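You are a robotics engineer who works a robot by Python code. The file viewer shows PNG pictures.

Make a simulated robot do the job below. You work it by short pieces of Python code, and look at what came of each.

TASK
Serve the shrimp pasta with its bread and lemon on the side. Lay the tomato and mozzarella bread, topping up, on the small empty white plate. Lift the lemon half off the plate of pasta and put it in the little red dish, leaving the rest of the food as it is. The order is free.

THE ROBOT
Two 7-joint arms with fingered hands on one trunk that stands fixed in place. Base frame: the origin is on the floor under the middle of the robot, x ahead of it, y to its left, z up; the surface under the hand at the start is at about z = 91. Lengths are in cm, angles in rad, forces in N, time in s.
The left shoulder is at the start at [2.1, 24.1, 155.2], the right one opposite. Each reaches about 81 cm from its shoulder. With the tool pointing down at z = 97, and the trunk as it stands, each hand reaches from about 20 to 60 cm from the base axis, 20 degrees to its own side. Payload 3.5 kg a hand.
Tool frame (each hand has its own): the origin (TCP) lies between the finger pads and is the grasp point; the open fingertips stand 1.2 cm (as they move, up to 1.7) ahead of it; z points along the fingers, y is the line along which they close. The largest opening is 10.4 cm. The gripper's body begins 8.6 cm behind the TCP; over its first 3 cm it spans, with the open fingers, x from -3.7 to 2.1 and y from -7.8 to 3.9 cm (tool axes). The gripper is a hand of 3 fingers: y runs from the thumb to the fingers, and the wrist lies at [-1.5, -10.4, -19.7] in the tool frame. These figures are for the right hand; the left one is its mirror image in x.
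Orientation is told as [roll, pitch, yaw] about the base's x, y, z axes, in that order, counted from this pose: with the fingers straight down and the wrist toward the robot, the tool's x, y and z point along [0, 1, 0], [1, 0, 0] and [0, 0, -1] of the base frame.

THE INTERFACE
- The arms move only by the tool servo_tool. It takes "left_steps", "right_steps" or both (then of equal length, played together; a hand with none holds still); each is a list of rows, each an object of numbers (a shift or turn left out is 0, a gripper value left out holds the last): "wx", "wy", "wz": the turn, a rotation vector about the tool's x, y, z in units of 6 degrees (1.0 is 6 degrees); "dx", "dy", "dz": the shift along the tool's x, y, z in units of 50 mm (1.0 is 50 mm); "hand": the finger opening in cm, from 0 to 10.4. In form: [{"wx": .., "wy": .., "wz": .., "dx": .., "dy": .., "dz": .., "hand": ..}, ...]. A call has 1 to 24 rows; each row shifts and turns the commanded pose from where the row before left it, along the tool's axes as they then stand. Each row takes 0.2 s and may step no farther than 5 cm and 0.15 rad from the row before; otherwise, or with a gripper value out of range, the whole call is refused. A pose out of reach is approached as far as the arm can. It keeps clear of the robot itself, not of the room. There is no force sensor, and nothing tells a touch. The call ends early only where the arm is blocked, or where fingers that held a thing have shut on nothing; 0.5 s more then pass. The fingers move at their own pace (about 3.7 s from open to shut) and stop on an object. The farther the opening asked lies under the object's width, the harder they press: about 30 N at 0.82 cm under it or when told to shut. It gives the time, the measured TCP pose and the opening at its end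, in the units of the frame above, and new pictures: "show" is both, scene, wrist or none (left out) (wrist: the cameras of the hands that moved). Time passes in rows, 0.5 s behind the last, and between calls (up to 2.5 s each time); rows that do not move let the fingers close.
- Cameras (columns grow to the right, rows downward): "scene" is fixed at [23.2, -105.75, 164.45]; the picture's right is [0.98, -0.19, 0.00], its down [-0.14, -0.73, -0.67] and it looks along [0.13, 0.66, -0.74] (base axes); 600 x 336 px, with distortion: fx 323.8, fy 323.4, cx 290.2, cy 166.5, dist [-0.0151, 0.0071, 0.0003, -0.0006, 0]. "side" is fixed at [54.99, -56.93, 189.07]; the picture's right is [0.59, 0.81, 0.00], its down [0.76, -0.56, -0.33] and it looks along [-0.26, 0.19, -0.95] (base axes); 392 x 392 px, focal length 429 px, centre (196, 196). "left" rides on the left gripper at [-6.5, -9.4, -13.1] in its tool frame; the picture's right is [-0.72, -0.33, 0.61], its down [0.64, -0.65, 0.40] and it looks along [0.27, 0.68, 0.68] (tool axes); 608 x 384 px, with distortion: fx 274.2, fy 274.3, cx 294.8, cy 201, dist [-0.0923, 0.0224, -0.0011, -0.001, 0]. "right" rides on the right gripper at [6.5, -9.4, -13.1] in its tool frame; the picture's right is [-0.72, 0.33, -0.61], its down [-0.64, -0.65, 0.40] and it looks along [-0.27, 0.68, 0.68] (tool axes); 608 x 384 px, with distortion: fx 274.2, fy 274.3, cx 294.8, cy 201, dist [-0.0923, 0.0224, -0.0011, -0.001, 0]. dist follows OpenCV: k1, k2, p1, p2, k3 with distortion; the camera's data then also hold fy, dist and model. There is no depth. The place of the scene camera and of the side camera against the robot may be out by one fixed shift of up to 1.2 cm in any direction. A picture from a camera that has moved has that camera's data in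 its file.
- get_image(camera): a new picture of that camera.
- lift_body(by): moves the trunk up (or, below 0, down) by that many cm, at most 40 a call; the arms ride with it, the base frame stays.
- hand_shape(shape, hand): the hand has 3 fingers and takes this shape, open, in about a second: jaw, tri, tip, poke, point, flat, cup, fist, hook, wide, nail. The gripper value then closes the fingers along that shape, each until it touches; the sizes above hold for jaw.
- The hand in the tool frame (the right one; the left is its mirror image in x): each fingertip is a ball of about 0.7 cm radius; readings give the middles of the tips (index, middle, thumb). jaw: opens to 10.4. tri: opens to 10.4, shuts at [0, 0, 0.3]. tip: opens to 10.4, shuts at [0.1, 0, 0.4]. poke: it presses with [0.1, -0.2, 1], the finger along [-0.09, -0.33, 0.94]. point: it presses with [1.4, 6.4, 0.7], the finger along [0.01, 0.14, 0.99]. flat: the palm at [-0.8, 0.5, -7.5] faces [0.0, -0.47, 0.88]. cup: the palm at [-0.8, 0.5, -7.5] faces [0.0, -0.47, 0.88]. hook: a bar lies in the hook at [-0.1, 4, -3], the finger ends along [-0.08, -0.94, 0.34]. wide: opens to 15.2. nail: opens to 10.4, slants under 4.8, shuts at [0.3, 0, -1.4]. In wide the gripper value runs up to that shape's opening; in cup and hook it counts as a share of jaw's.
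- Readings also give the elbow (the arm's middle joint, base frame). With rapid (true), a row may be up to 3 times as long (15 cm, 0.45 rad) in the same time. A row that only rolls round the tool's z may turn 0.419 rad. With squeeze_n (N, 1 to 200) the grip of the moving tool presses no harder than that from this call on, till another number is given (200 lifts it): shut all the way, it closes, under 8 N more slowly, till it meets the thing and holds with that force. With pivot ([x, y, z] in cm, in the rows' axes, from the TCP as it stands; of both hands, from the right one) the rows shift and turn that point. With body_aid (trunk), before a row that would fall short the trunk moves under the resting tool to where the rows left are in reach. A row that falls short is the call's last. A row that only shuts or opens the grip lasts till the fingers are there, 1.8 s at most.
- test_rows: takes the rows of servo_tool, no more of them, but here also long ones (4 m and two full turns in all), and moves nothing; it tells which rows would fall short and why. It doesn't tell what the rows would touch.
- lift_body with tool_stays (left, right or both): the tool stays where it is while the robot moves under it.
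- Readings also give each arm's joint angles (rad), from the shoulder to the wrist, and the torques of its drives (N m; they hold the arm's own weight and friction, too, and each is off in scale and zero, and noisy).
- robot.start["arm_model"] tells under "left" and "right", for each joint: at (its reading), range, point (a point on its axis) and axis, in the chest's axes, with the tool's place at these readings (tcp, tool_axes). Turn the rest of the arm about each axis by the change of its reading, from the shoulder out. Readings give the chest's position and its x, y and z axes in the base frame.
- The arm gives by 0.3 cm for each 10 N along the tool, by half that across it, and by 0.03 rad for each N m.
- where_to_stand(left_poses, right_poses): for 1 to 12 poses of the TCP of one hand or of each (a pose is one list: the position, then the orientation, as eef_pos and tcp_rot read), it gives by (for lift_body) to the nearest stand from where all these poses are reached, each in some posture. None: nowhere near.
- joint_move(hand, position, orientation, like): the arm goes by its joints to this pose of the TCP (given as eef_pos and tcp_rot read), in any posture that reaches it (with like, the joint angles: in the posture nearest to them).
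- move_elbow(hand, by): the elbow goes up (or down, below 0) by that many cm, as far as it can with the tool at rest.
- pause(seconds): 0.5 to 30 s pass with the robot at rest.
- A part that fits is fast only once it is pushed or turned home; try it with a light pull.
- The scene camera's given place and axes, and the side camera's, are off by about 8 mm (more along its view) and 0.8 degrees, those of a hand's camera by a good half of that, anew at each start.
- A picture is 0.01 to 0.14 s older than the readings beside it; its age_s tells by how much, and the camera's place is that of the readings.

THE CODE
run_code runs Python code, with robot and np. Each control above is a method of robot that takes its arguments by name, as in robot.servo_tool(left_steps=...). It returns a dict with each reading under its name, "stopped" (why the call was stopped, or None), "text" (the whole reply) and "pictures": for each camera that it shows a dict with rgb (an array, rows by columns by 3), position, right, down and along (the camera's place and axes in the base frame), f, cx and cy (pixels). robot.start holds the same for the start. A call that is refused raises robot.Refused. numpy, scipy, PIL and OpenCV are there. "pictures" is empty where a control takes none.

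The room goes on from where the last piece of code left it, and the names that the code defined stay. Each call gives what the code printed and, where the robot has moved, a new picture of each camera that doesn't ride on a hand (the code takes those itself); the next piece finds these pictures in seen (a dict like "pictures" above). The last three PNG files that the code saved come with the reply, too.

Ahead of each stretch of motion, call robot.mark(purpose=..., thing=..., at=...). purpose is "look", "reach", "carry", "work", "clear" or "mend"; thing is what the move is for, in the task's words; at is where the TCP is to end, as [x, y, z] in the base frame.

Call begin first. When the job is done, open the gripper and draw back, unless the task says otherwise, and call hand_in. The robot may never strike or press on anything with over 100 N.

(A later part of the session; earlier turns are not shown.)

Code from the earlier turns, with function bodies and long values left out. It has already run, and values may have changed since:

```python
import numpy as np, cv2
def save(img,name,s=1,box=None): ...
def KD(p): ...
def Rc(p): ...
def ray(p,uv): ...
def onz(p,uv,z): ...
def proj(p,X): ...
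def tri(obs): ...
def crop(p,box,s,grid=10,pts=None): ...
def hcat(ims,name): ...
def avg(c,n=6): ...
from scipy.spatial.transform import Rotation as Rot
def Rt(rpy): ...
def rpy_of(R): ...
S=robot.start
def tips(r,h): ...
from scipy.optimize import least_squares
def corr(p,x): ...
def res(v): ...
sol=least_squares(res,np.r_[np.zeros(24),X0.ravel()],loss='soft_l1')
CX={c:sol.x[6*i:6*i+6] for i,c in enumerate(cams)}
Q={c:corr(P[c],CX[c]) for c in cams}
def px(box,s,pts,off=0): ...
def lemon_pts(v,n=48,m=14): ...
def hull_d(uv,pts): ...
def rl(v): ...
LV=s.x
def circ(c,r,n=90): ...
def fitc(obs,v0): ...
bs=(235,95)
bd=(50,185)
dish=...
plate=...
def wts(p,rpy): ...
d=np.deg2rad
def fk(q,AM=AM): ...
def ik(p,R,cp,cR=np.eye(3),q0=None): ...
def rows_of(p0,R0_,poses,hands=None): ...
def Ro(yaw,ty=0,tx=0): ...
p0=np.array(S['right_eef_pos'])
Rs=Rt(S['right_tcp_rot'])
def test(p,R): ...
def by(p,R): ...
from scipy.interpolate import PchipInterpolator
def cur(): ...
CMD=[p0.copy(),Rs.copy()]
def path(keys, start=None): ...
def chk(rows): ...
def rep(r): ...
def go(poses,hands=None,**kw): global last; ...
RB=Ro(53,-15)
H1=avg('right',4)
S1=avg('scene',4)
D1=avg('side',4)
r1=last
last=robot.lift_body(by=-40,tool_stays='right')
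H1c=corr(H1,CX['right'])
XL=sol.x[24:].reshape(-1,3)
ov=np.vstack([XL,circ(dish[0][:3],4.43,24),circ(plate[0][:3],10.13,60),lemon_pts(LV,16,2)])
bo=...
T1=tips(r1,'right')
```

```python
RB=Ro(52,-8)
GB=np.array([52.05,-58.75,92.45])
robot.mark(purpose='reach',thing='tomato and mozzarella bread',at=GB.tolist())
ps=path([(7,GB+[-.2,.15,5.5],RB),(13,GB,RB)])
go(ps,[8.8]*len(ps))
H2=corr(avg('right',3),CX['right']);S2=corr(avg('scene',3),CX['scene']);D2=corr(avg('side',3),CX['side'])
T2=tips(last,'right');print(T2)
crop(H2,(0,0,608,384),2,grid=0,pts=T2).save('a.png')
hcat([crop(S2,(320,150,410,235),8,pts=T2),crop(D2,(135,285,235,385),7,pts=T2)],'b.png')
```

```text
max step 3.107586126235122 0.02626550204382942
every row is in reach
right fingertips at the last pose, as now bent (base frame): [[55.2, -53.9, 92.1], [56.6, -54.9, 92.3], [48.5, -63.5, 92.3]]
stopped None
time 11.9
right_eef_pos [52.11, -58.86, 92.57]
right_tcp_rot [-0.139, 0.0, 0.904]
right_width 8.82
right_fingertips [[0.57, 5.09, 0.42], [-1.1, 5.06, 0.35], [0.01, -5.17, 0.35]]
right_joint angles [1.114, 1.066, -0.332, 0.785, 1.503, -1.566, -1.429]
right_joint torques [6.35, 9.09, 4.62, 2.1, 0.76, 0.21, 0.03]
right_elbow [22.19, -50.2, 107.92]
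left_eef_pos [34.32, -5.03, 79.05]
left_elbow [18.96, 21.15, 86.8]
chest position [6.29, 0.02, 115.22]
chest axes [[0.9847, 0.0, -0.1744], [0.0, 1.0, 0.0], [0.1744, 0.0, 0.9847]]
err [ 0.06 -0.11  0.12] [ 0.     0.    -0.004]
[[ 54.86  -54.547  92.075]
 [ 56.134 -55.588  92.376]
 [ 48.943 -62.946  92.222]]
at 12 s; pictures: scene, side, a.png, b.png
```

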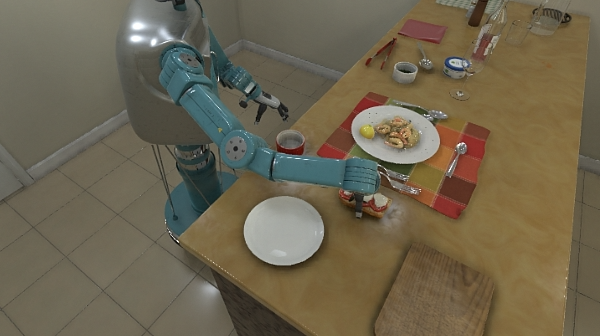

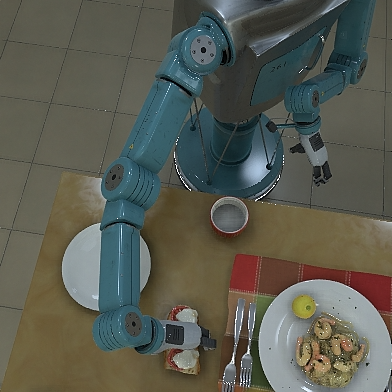

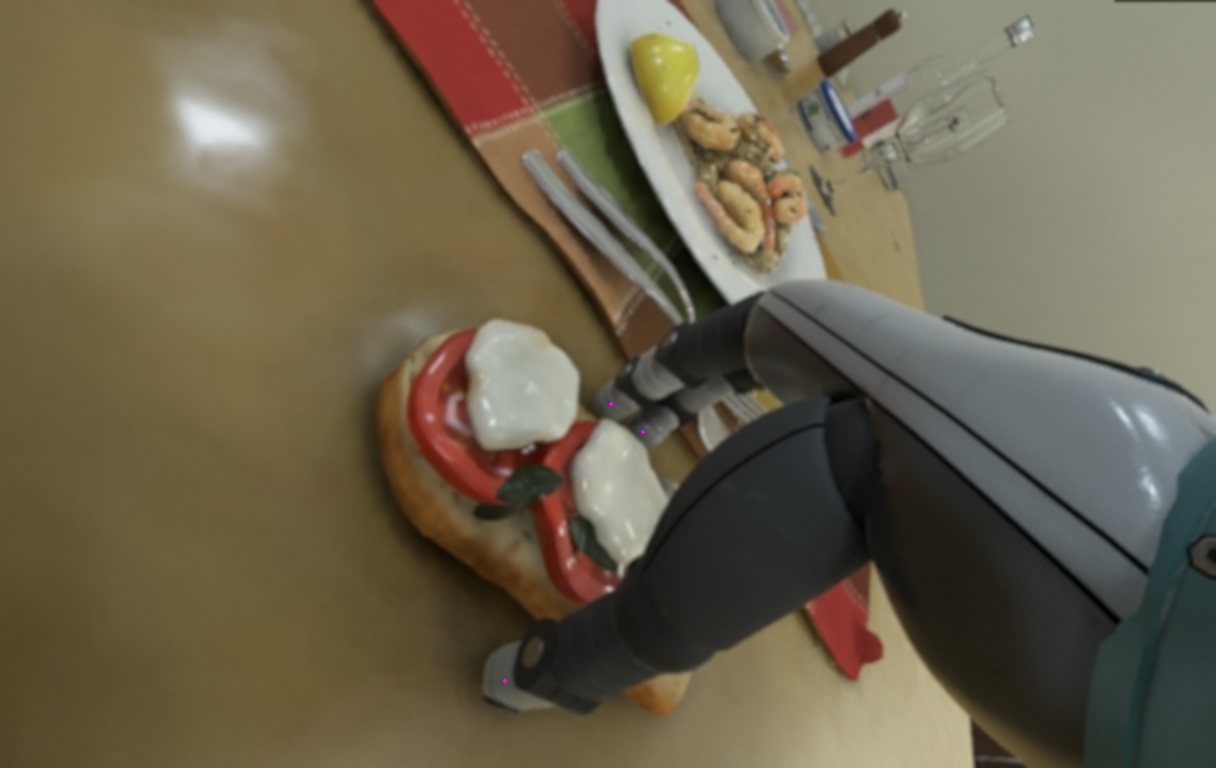

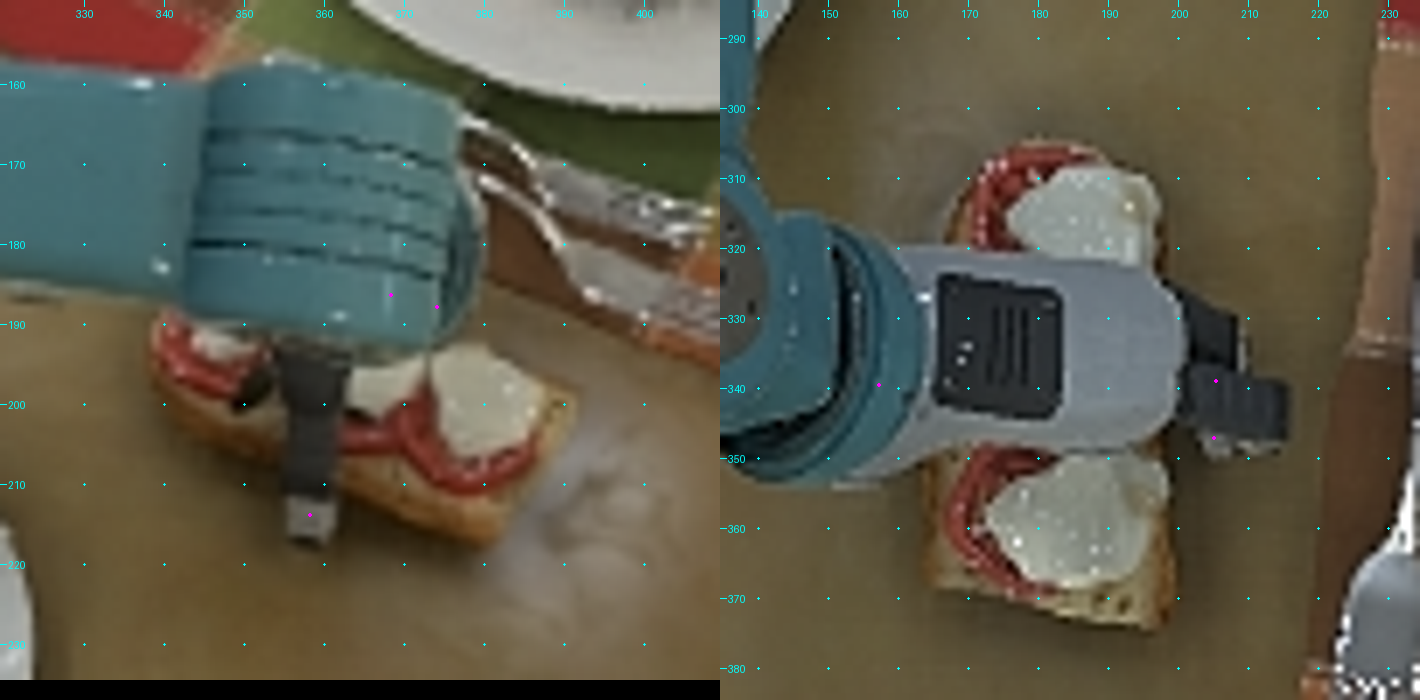

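```python
GB=GB+[-.05,.1,-.25]
robot.mark(purpose='reach',thing='tomato and mozzarella bread',at=GB.tolist())
go([(GB,RB)]*2,[0,0],squeeze_n=9)
H3=corr(avg('right',3),CX['right'])
T3=tips(last,'right');print(T3)
crop(H3,(0,0,608,384),2,grid=0,pts=T3).save('a.png')
crop(H2,(290,0,380,90),10,pts=lemon_pts(LV,24,5)).save('b.png')
```

```text
max step 0.27386127875258304 2.6131996041545034e-17
every row is in reach
right fingertips at the last pose, as now bent (base frame): [[54.8, -54.4, 91.8], [56.1, -55.4, 92.0], [48.9, -62.8, 92.0]]
stopped None
time 12.8
right_eef_pos [52.11, -58.58, 92.11]
right_tcp_rot [-0.139, 0.0, 0.904]
right_width 7.12
right_fingertips [[0.61, 4.3, 0.41], [-1.13, 4.09, 0.39], [-0.02, -4.26, 0.29]]
right_joint angles [1.1, 1.068, -0.326, 0.796, 1.508, -1.559, -1.424]
right_joint torques [6.54, 9.42, 4.39, 1.63, 0.59, 0.16, -0.01]
right_elbow [21.96, -49.99, 107.79]
left_eef_pos [34.32, -5.03, 79.05]
left_elbow [19.04, 21.18, 86.81]
chest position [6.28, 0.03, 115.22]
chest axes [[0.9847, 0.0, -0.1743], [0.0, 1.0, -0.0001], [0.1743, 0.0001, 0.9847]]
err [ 0.11  0.07 -0.09] [ 0.     0.    -0.004]
[[ 54.339 -54.863  91.619]
 [ 55.561 -56.092  91.88 ]
 [ 49.522 -61.965  91.826]]
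at 13 s; pictures: scene, side, a.png, b.png
```

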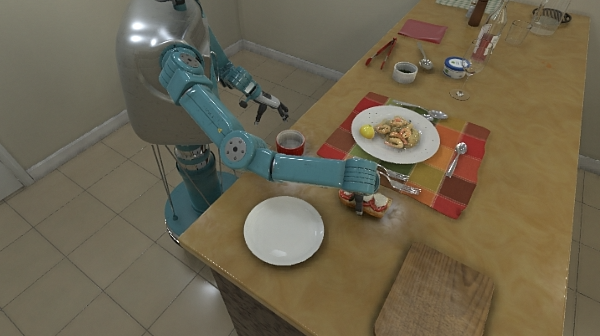

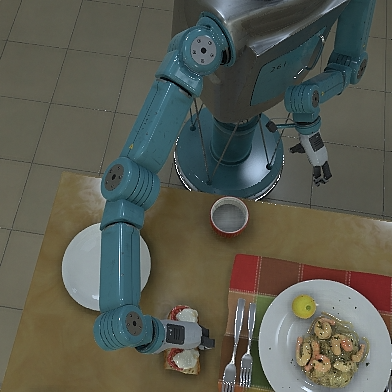

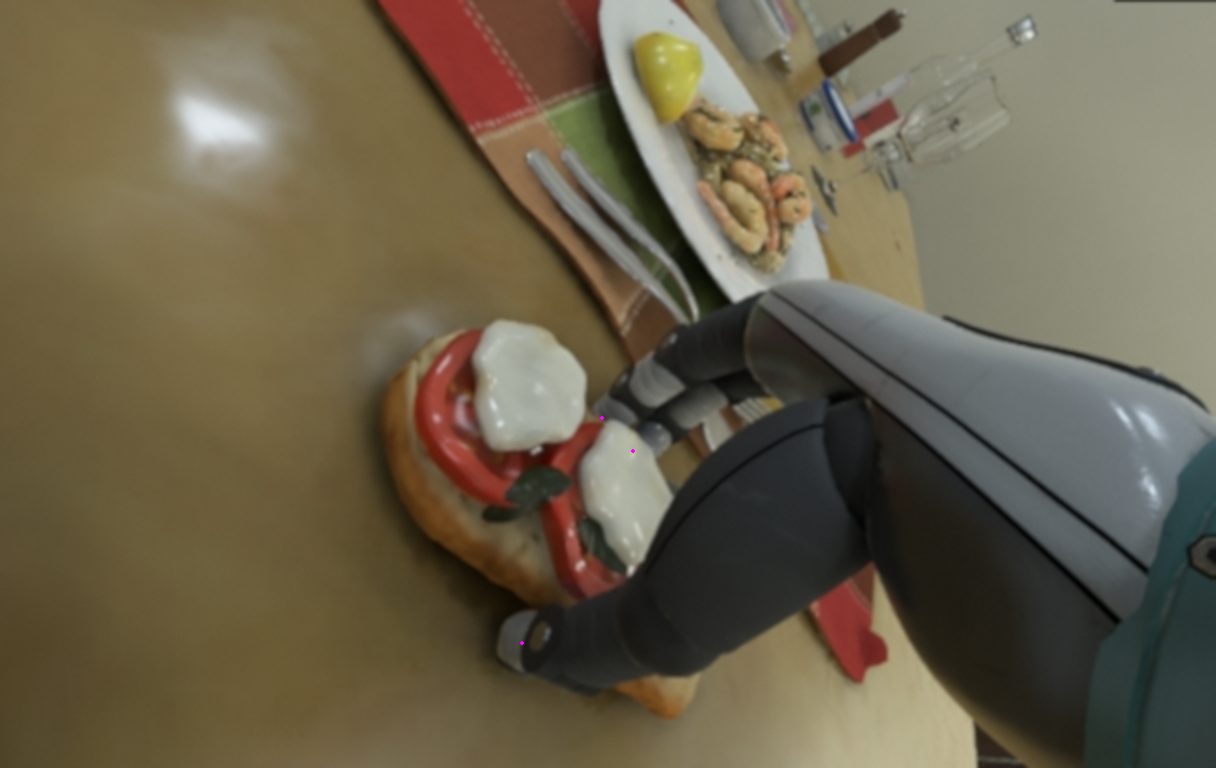

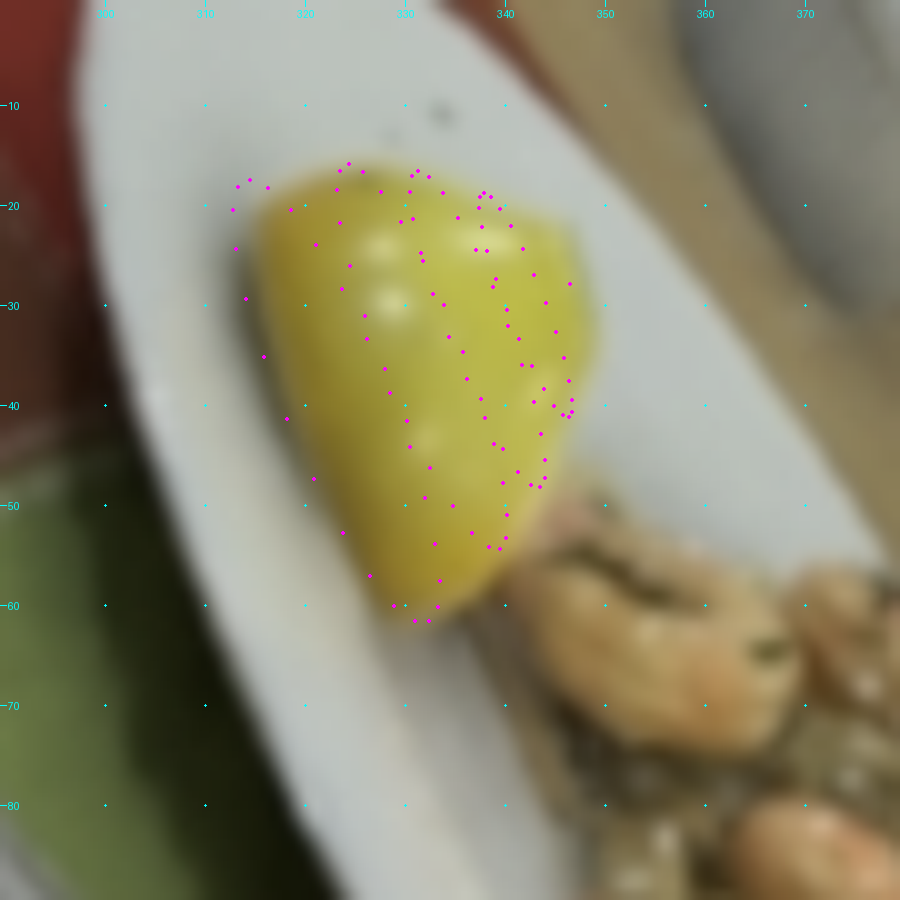

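```python
r=robot.get_image(camera='right');print(r['text'])
H3=corr(r['pictures']['right'],CX['right'])
crop(H3,(170,130,400,384),4,grid=0).save('a.png')
RP=Ro(25,-8)
PP=np.array([29.1,-63.35,93.0])
ps=path([(5,GB+[-.5,0,5],RB),(10,[40,-61.3,99.5],Ro(38,-8)),(15,PP+[.3,0,3.2],RP),(18,PP+[0,0,1.2],RP)])
chk(rows_of(*CMD,ps))
cp=np.array(last['chest position']);cR=np.array(last['chest axes']).T
print(ik(PP,RP,cp,cR,last['right_joint angles']))
```

```text
taken
max step 3.06952689038277 0.06436257146761909
every row is in reach
right fingertips at the last pose, as now bent (base frame): [[32.6, -61.2, 93.8], [33.1, -62.8, 94.0], [25.4, -65.2, 94.0]]
(array([ 0.15 ,  0.785,  1.209,  1.628,  1.093, -2.007, -1.101]), np.float64(0.0014229532710635917), array([  8.791, -47.232,  95.411]))
at 13 s; pictures: scene, side, a.png
```

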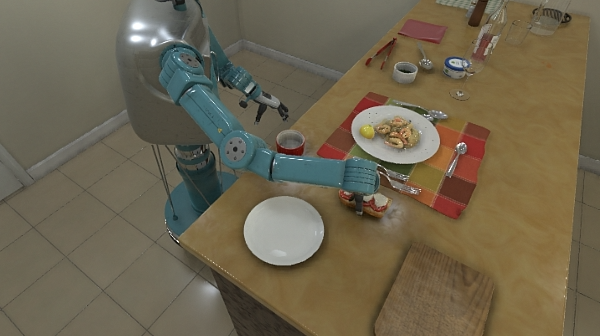

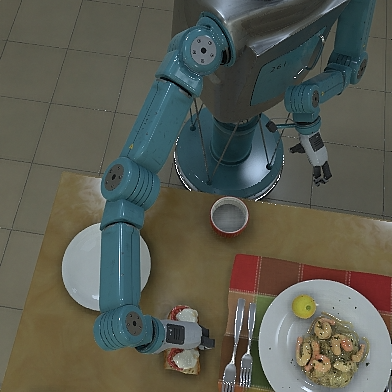

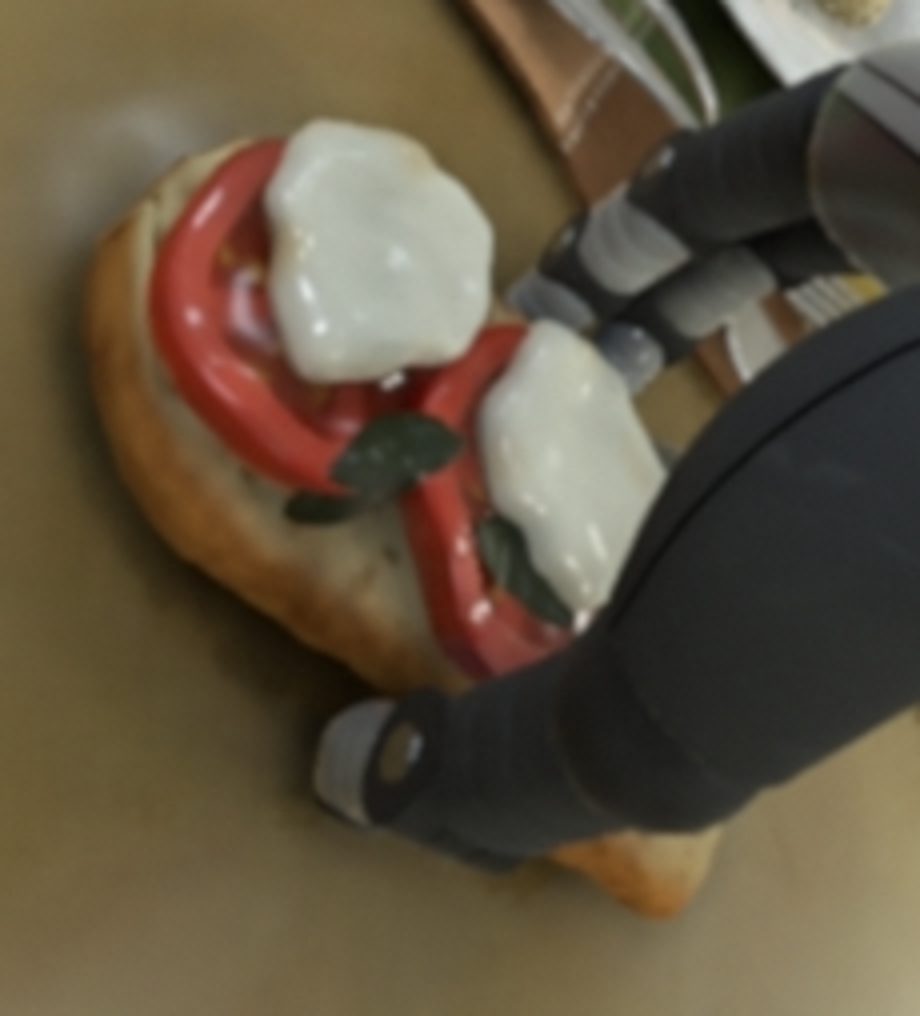

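```python
robot.mark(purpose='carry',thing='tomato and mozzarella bread',at=[29.1,-63.3,92.8])
ps=path([(2,GB+[0,0,1.2],RB),(5,GB+[-.5,0,5],RB)])
go(ps)
H4=corr(avg('right',3),CX['right'])
hcat([crop(H3,(170,130,400,384),3,grid=0),crop(H4,(170,130,400,384),3,grid=0)],'a.png')
```

```text
max step 1.6703252359529732 0.0
every row is in reach
right fingertips at the last pose, as now bent (base frame): [[53.6, -55.2, 96.8], [54.8, -56.4, 97.0], [49.0, -62.0, 97.0]]
stopped None
time 14.5
right_eef_pos [51.53, -58.67, 97.12]
right_tcp_rot [-0.139, 0.0, 0.903]
right_width 4.88
right_fingertips [[0.61, 2.32, 0.41], [-1.06, 2.39, 0.43], [0.01, -4.49, 0.28]]
right_joint angles [1.201, 1.094, -0.332, 0.836, 1.482, -1.655, -1.354]
right_joint torques [7.16, 8.52, 4.41, 1.87, 0.67, 0.17, 0.01]
right_elbow [22.07, -50.24, 109.67]
left_eef_pos [34.33, -5.04, 79.04]
left_elbow [19.17, 20.87, 86.64]
chest position [6.3, 0.01, 115.22]
chest axes [[0.9847, 0.0, -0.1745], [0.0, 1.0, 0.0001], [0.1745, -0.0001, 0.9847]]
err [ 0.03 -0.02 -0.08] [ 0.     0.    -0.005]
at 15 s; pictures: scene, side, a.png
```

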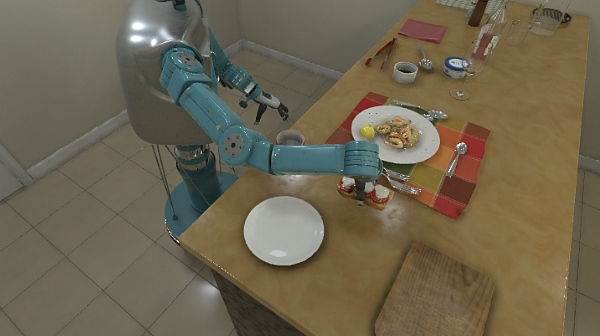

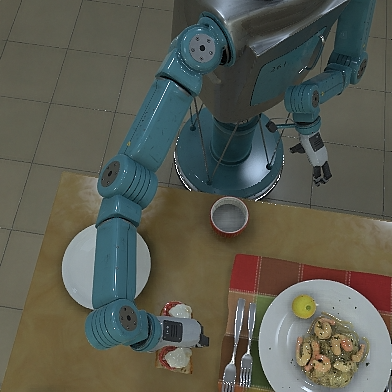

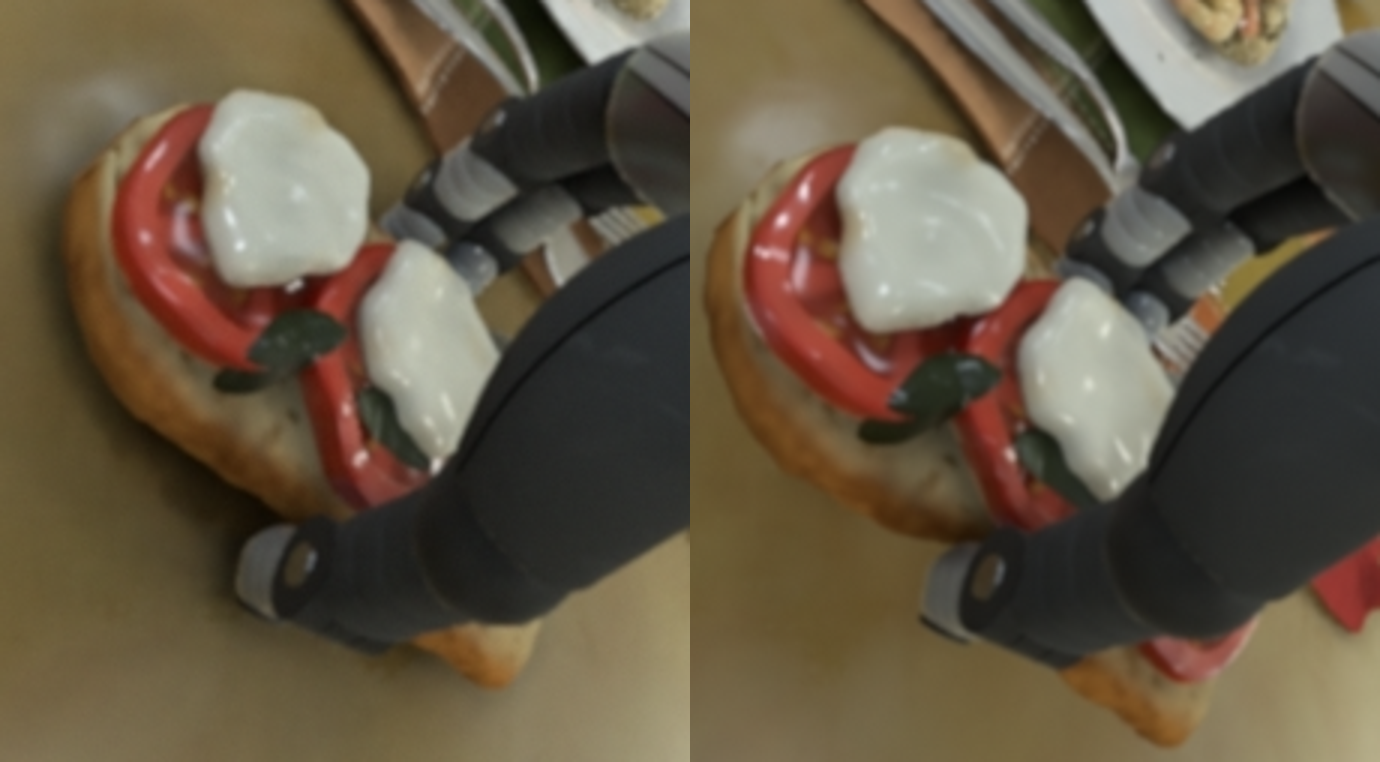

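```python
S4=corr(avg('scene',3),CX['scene']);D4=corr(avg('side',3),CX['side']);H4b=corr(avg('right',3),CX['right'])
print('change',np.abs(H4b['rgb']-H4['rgb']).mean())
f3=px((170,130),3,[(215,381),(345,332),(235,90),(228,285),(405,241),(422,467),(366,388),(495,686),(315,312)])
f4=px((170,130),3,[(860,432),(998,377),(885,127),(872,331),(1075,279),(1090,503),(1025,428),(1170,745),(968,352)],690)
zs=[93.1,93.5,93.3,93.7,93.2,93.3,93.4,92.2,93.4]
X3=np.array([onz(H3,uv,z) for uv,z in zip(f3,zs)])
c3=np.array([52,-58.7,92.]);
def rb(v): 
    X=(X3-c3)@Rot.from_rotvec(v[3:]).as_matrix().T+c3+v[:3]
    return np.r_[(proj(H4,X)-f4).ravel(),v[3:]*3]
s=least_squares(rb,[-1,-1,5,0,0,0]);print(s.x,np.rad2deg(s.x[3:]),np.std(s.fun))
bo4=(bo-c3)@Rot.from_rotvec(s.x[3:]).as_matrix().T+c3+s.x[:3]
T4=tips(last,'right');print(T4)
hcat([crop(S4,(320,150,410,235),8,pts=np.vstack([T4,bo4])),crop(D4,(135,285,235,385),7,pts=np.vstack([T4,bo4]))],'b.png')
crop(H4b,(150,130,400,384),4,grid=0,pts=np.vstack([T4,bo4])).save('a.png')
```

```text
change 0.8778540181834795
[-0.978 -0.974  4.745 -0.031 -0.042 -0.021] [-1.784 -2.394 -1.199] 1.0477572294572919
[[ 52.537 -56.509  96.629]
 [ 53.881 -57.48   96.841]
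 [ 48.772 -62.213  96.841]]
at 15 s; pictures: b.png, a.png
```

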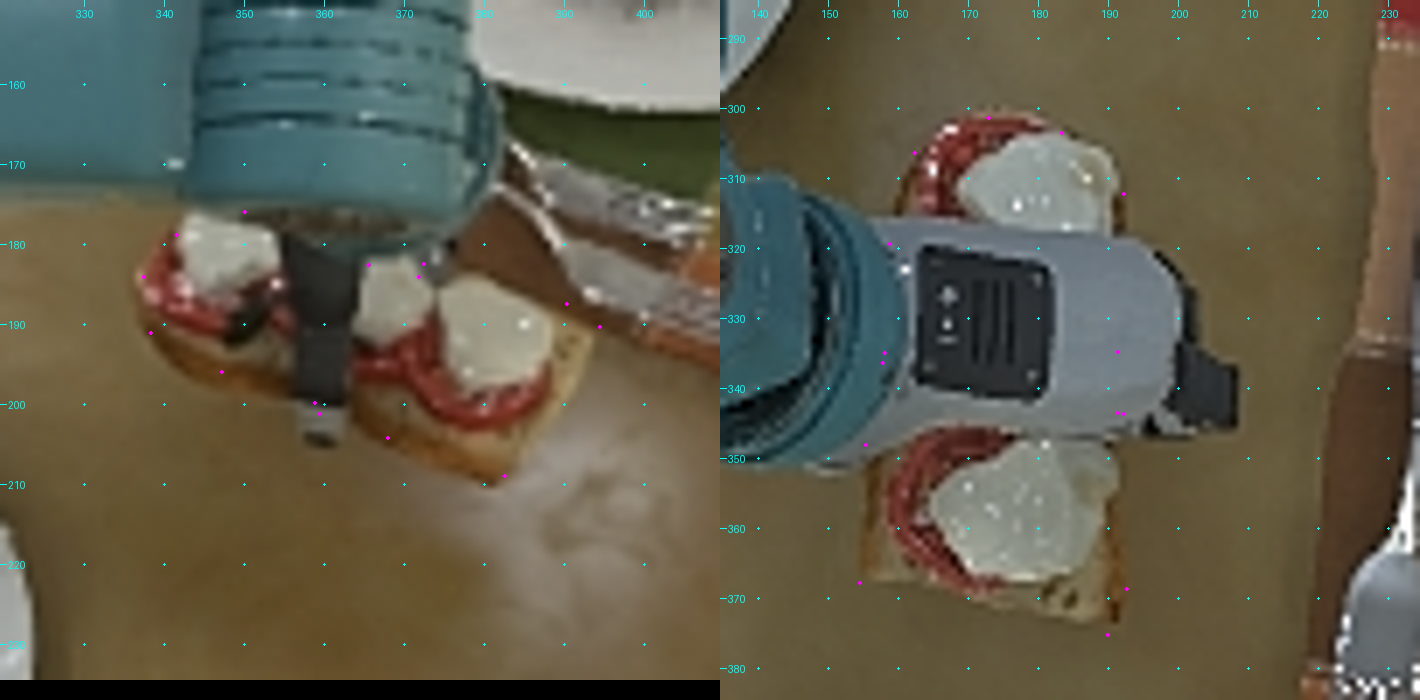

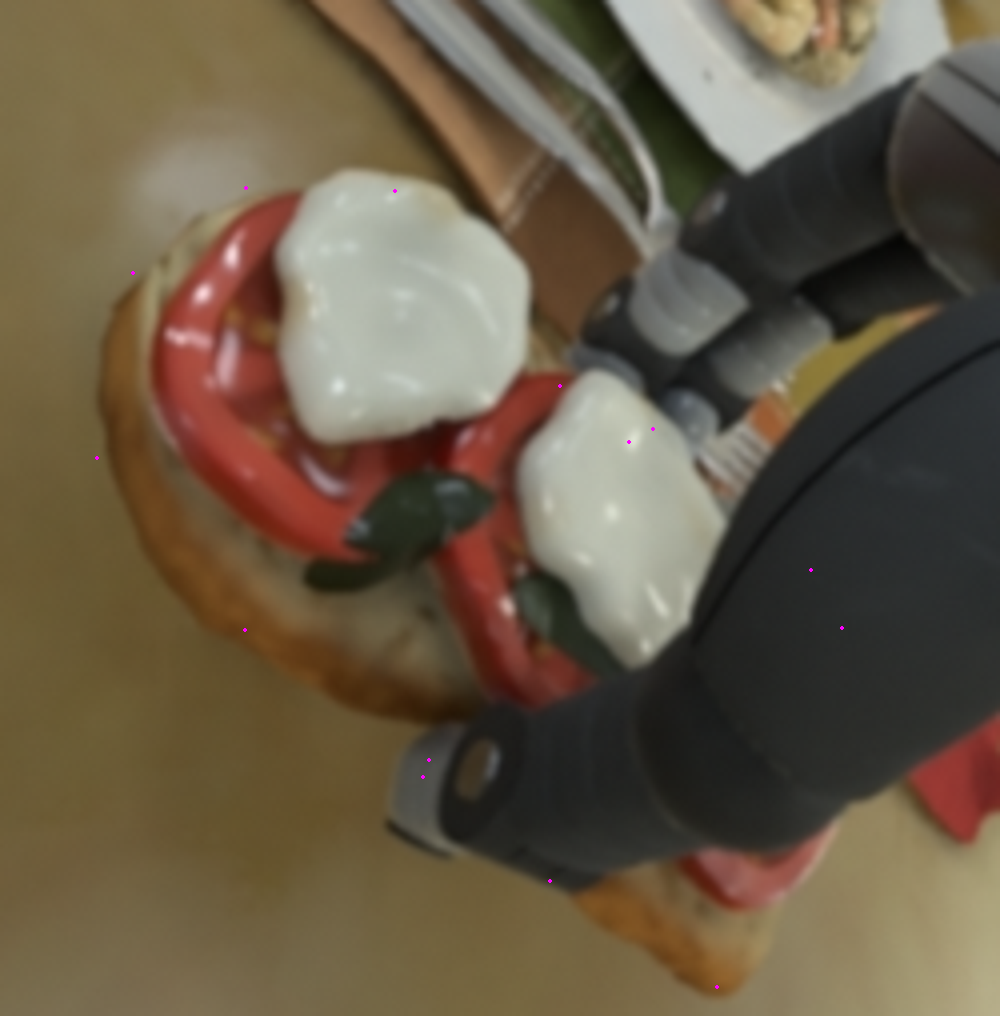

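```python
plate2=fitc([(Q['scene'],px(bs,6,[(295,606),(450,655),(536,815),(470,962),(295,1024),(120,962),(52,815),(130,660)])),
 (Q['side'],px(bd,4,[(235,147),(355,195),(405,312),(350,450),(215,505),(95,455),(47,338),(100,205)])),
 (H1c,px((0,250),5,[(3,189),(100,245),(190,328),(262,435),(300,552),(310,660)]))],[29,-63,92.3,10]);print(plate2)
RP=Ro(45,-8)
off=RP@RB.T@np.array([-.5,-1,0])
PP=np.r_[plate2[0][:2]-off[:2],92.95];print(PP)
robot.mark(purpose='carry',thing='tomato and mozzarella bread',at=PP.tolist())
ps=path([(6,[40,-60.7,98.6],Ro(48.5,-8)),(12,PP+[0,0,3],RP)])
go(ps,squeeze_n=4.5)
H5=corr(avg('right',3),CX['right'])
crop(H5,(0,0,608,384),2,grid=0,pts=circ(plate2[0][:3],plate2[0][3])).save('a.png')
```

```text
(array([ 29.089, -63.554,  92.789,  10.047]), np.float64(0.9217003209220886))
[ 29.707 -62.622  92.95 ]
max step 2.5786640457703336 0.013291975090419858
every row is in reach
right fingertips at the last pose, as now bent (base frame): [[30.8, -60.9, 95.6], [32.1, -62.0, 95.7], [26.6, -66.0, 95.8]]
stopped None
time 17.7
right_eef_pos [29.92, -62.67, 96.04]
right_tcp_rot [-0.14, -0.003, 0.785]
right_width 3.43
right_fingertips [[0.54, 1.33, 0.47], [-1.18, 1.51, 0.54], [-0.01, -4.14, 0.3]]
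right_joint angles [1.103, 2.028, -1.283, 1.463, 2.559, -1.121, -1.642]
right_joint torques [0.03, 10.73, 7.54, -1.68, 0.73, 0.05, 0.1]
right_elbow [0.05, -52.16, 121.79]
left_eef_pos [34.31, -5.03, 79.04]
left_elbow [19.17, 20.87, 86.64]
chest position [6.29, 0.01, 115.17]
chest axes [[0.9846, 0.0, -0.1747], [0.0, 1.0, 0.0001], [0.1747, -0.0001, 0.9846]]
err [ 0.213 -0.048  0.09 ] [ 0.002 -0.002 -0.   ]
at 18 s; pictures: scene, side, a.png
```

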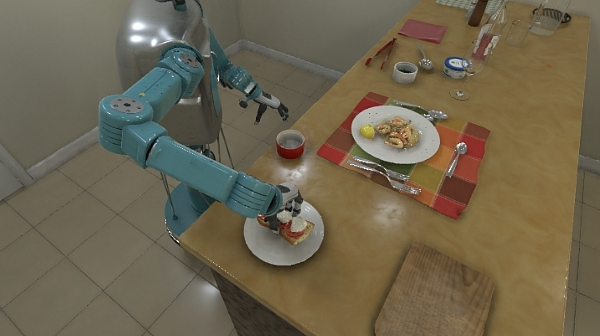

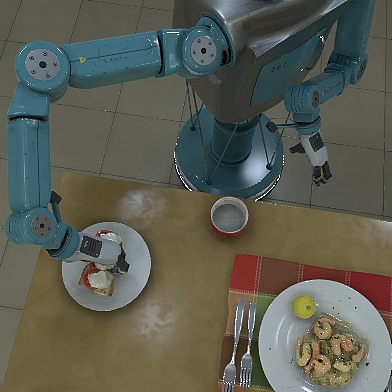

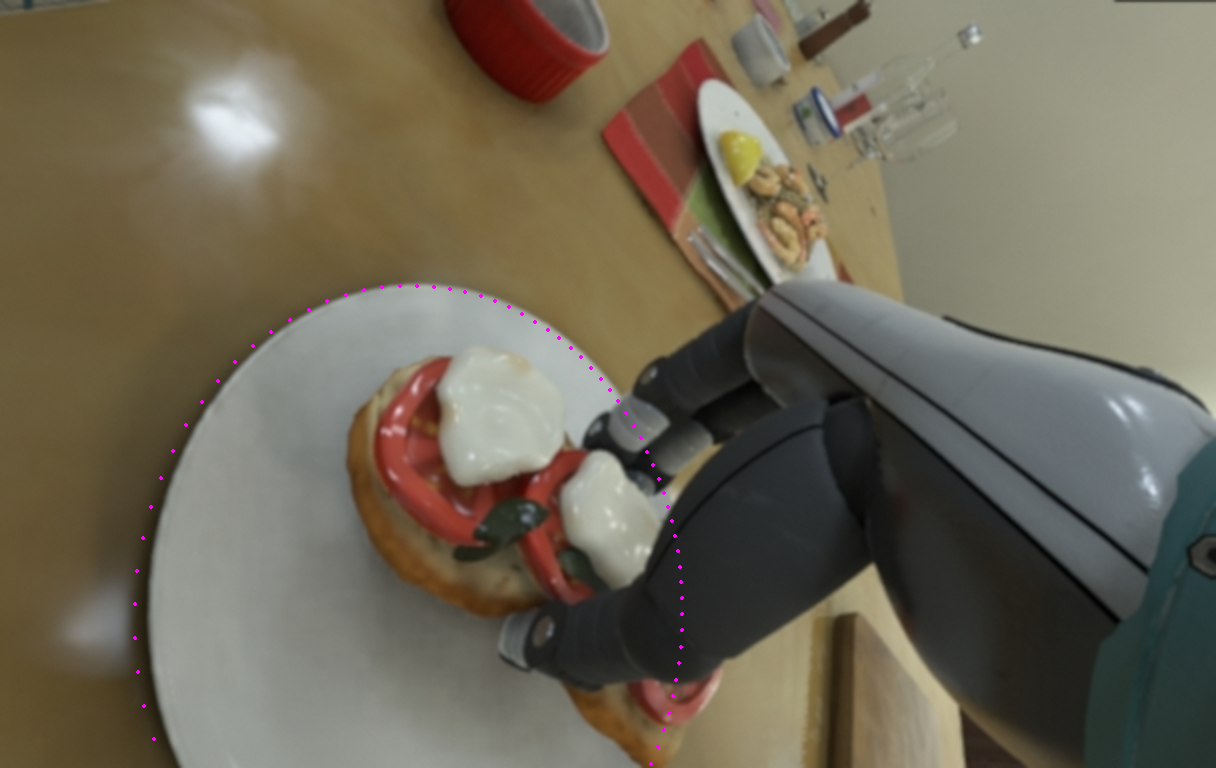

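```python
S5=corr(seen['scene'],CX['scene']);D5=corr(seen['side'],CX['side'])
T5=tips(last,'right');print(T5)
hcat([crop(H3,(170,130,400,384),3,grid=0),crop(H5,(170,130,400,384),3,grid=0,pts=T5)],'a.png')
hcat([crop(S5,(240,175,330,270),8,pts=T5),crop(D5,(55,215,155,315),7,pts=T5)],'b.png')
```

```text
[[ 30.53  -61.397  95.503]
 [ 31.868 -62.482  95.674]
 [ 27.029 -65.632  95.732]]
at 18 s; pictures: a.png, b.png
```

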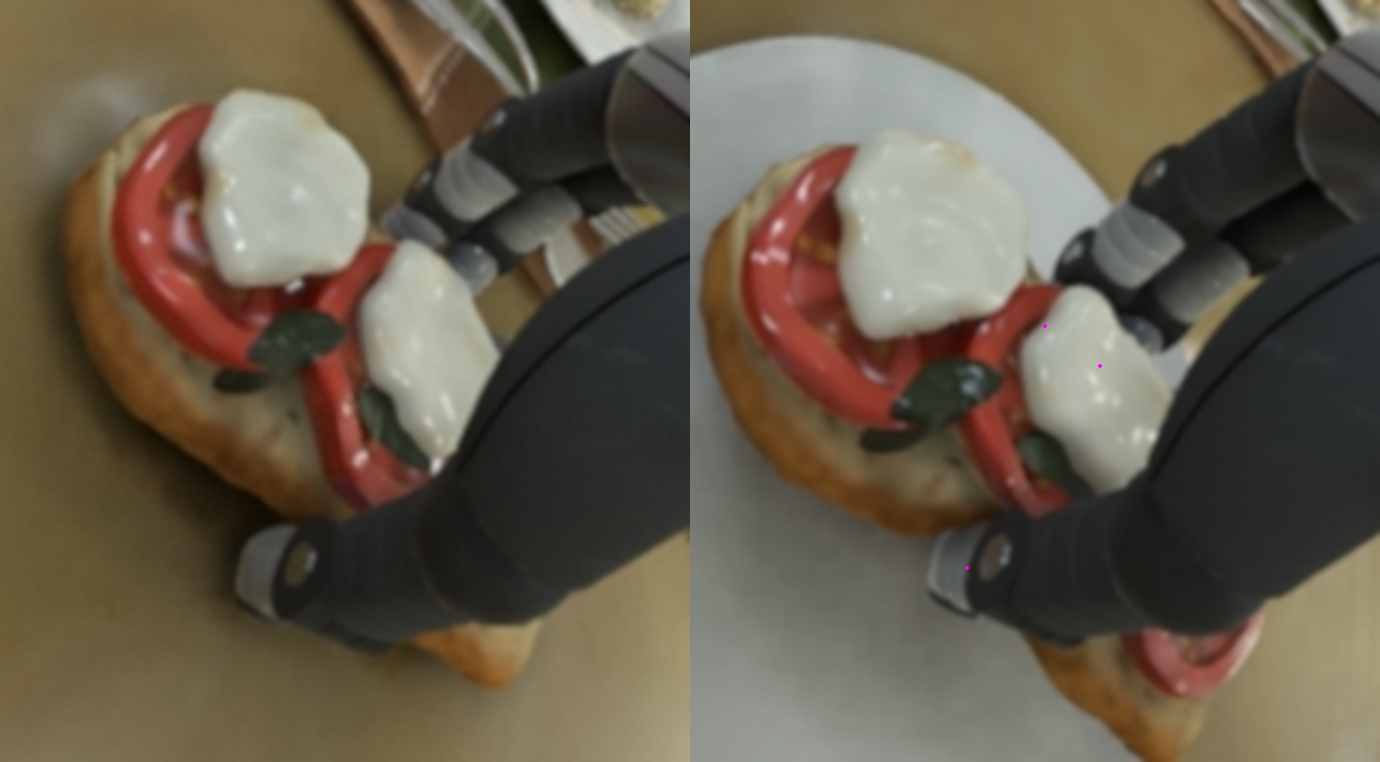

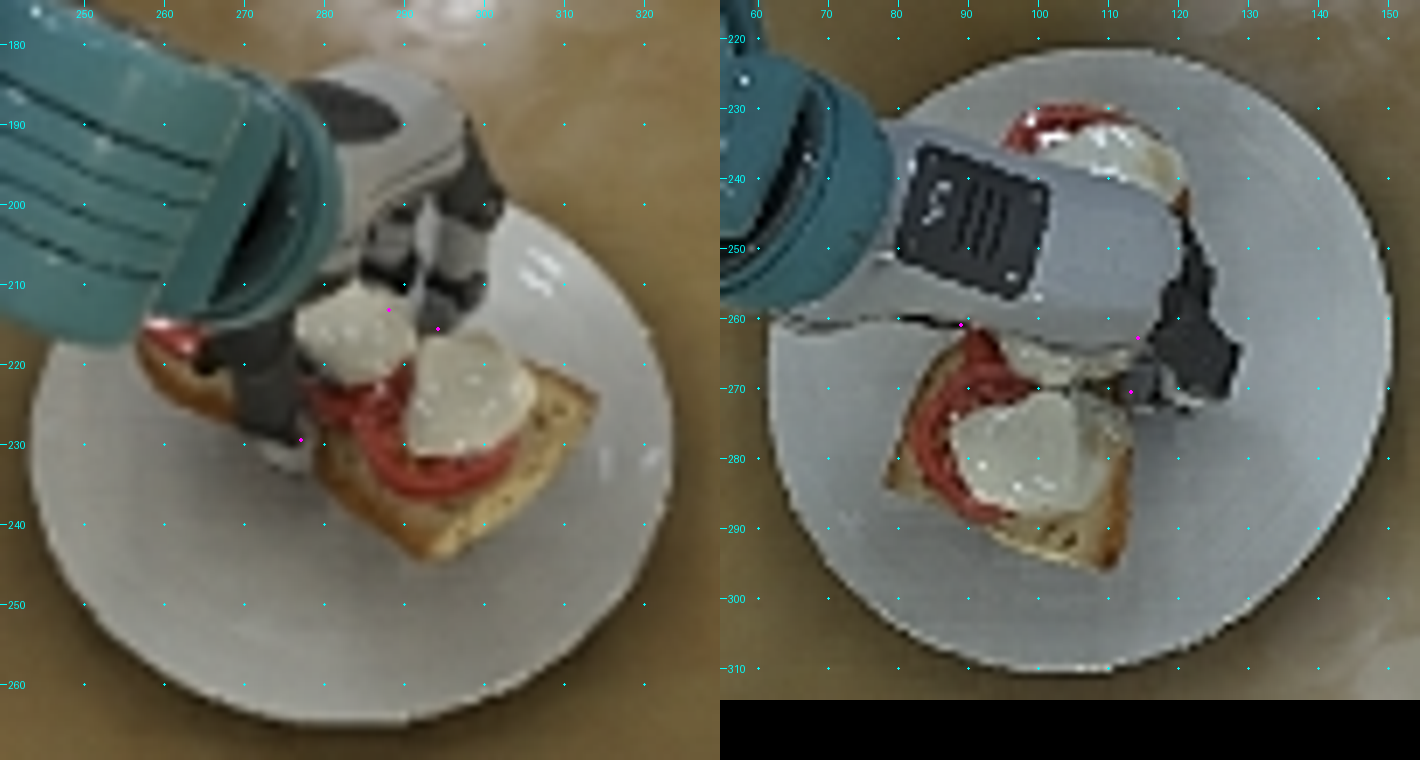

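```python
PP=np.array([29.3,-63.0,93.0])
robot.mark(purpose='carry',thing='tomato and mozzarella bread',at=PP.tolist())
ps=path([(5,PP,RP)])+[(PP,RP)]*2
go(ps,[3.8,4.2,4.6,4.6,5.0,9.2,9.2])
H6=corr(avg('right',3),CX['right']);T6=tips(last,'right');print(T6)
crop(H6,(0,0,608,384),2,grid=0,pts=T6).save('a.png')
```

```text
max step 0.888538180468297 3.8010149157556446e-18
every row is in reach
right fingertips at the last pose, as now bent (base frame): [[29.9, -61.8, 92.6], [31.3, -62.9, 92.8], [26.5, -66.0, 92.8]]
stopped None
time 19.8
right_eef_pos [29.49, -62.96, 93.13]
right_tcp_rot [-0.14, -0.001, 0.785]
right_width 9.43
right_fingertips [[0.57, 4.89, 0.59], [-1.1, 5.26, 0.41], [0.0, -5.38, 0.35]]
right_joint angles [1.129, 2.002, -1.377, 1.447, 2.578, -1.075, -1.707]
right_joint torques [0.13, 11.08, 6.86, -1.29, 0.65, 0.08, 0.06]
right_elbow [0.52, -52.61, 121.09]
left_eef_pos [34.32, -5.03, 79.04]
left_elbow [19.17, 20.87, 86.64]
chest position [6.3, 0.02, 115.17]
chest axes [[0.9846, 0.0, -0.1748], [0.0, 1.0, 0.0], [0.1748, 0.0, 0.9846]]
err [0.19 0.04 0.13] [ 0.    -0.001 -0.   ]
[[ 32.609 -59.162  92.471]
 [ 34.021 -60.053  92.883]
 [ 25.719 -66.797  92.778]]
at 20 s; pictures: scene, side, a.png
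```

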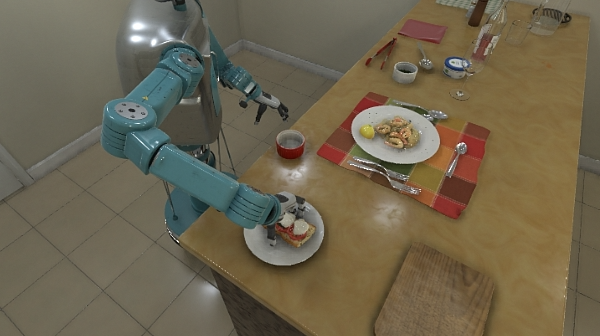

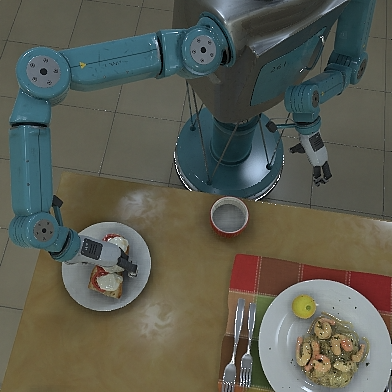

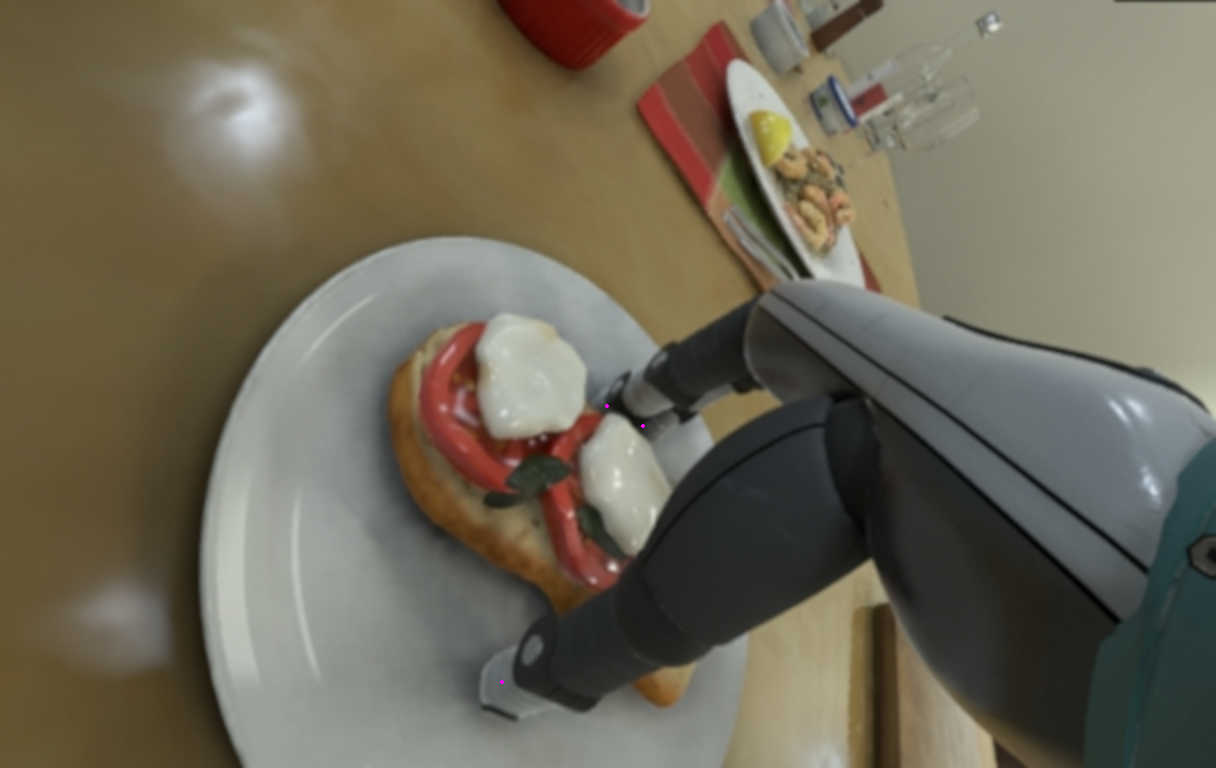

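```python
S6=corr(avg('scene',3),CX['scene']);D6=corr(avg('side',3),CX['side']);H6=corr(avg('right',3),CX['right'])
hcat([crop(H3,(170,130,400,384),3,grid=0),crop(H6,(170,130,400,384),3,grid=0,pts=T6)],'a.png')
hcat([crop(S6,(240,175,330,270),8,pts=T6),crop(D6,(55,215,155,315),7,pts=T6)],'b.png')
crop(H6,(270,160,370,250),9,pts=T6).save('c.png')
```

```text
at 20 s; pictures: a.png, b.png, c.png
```

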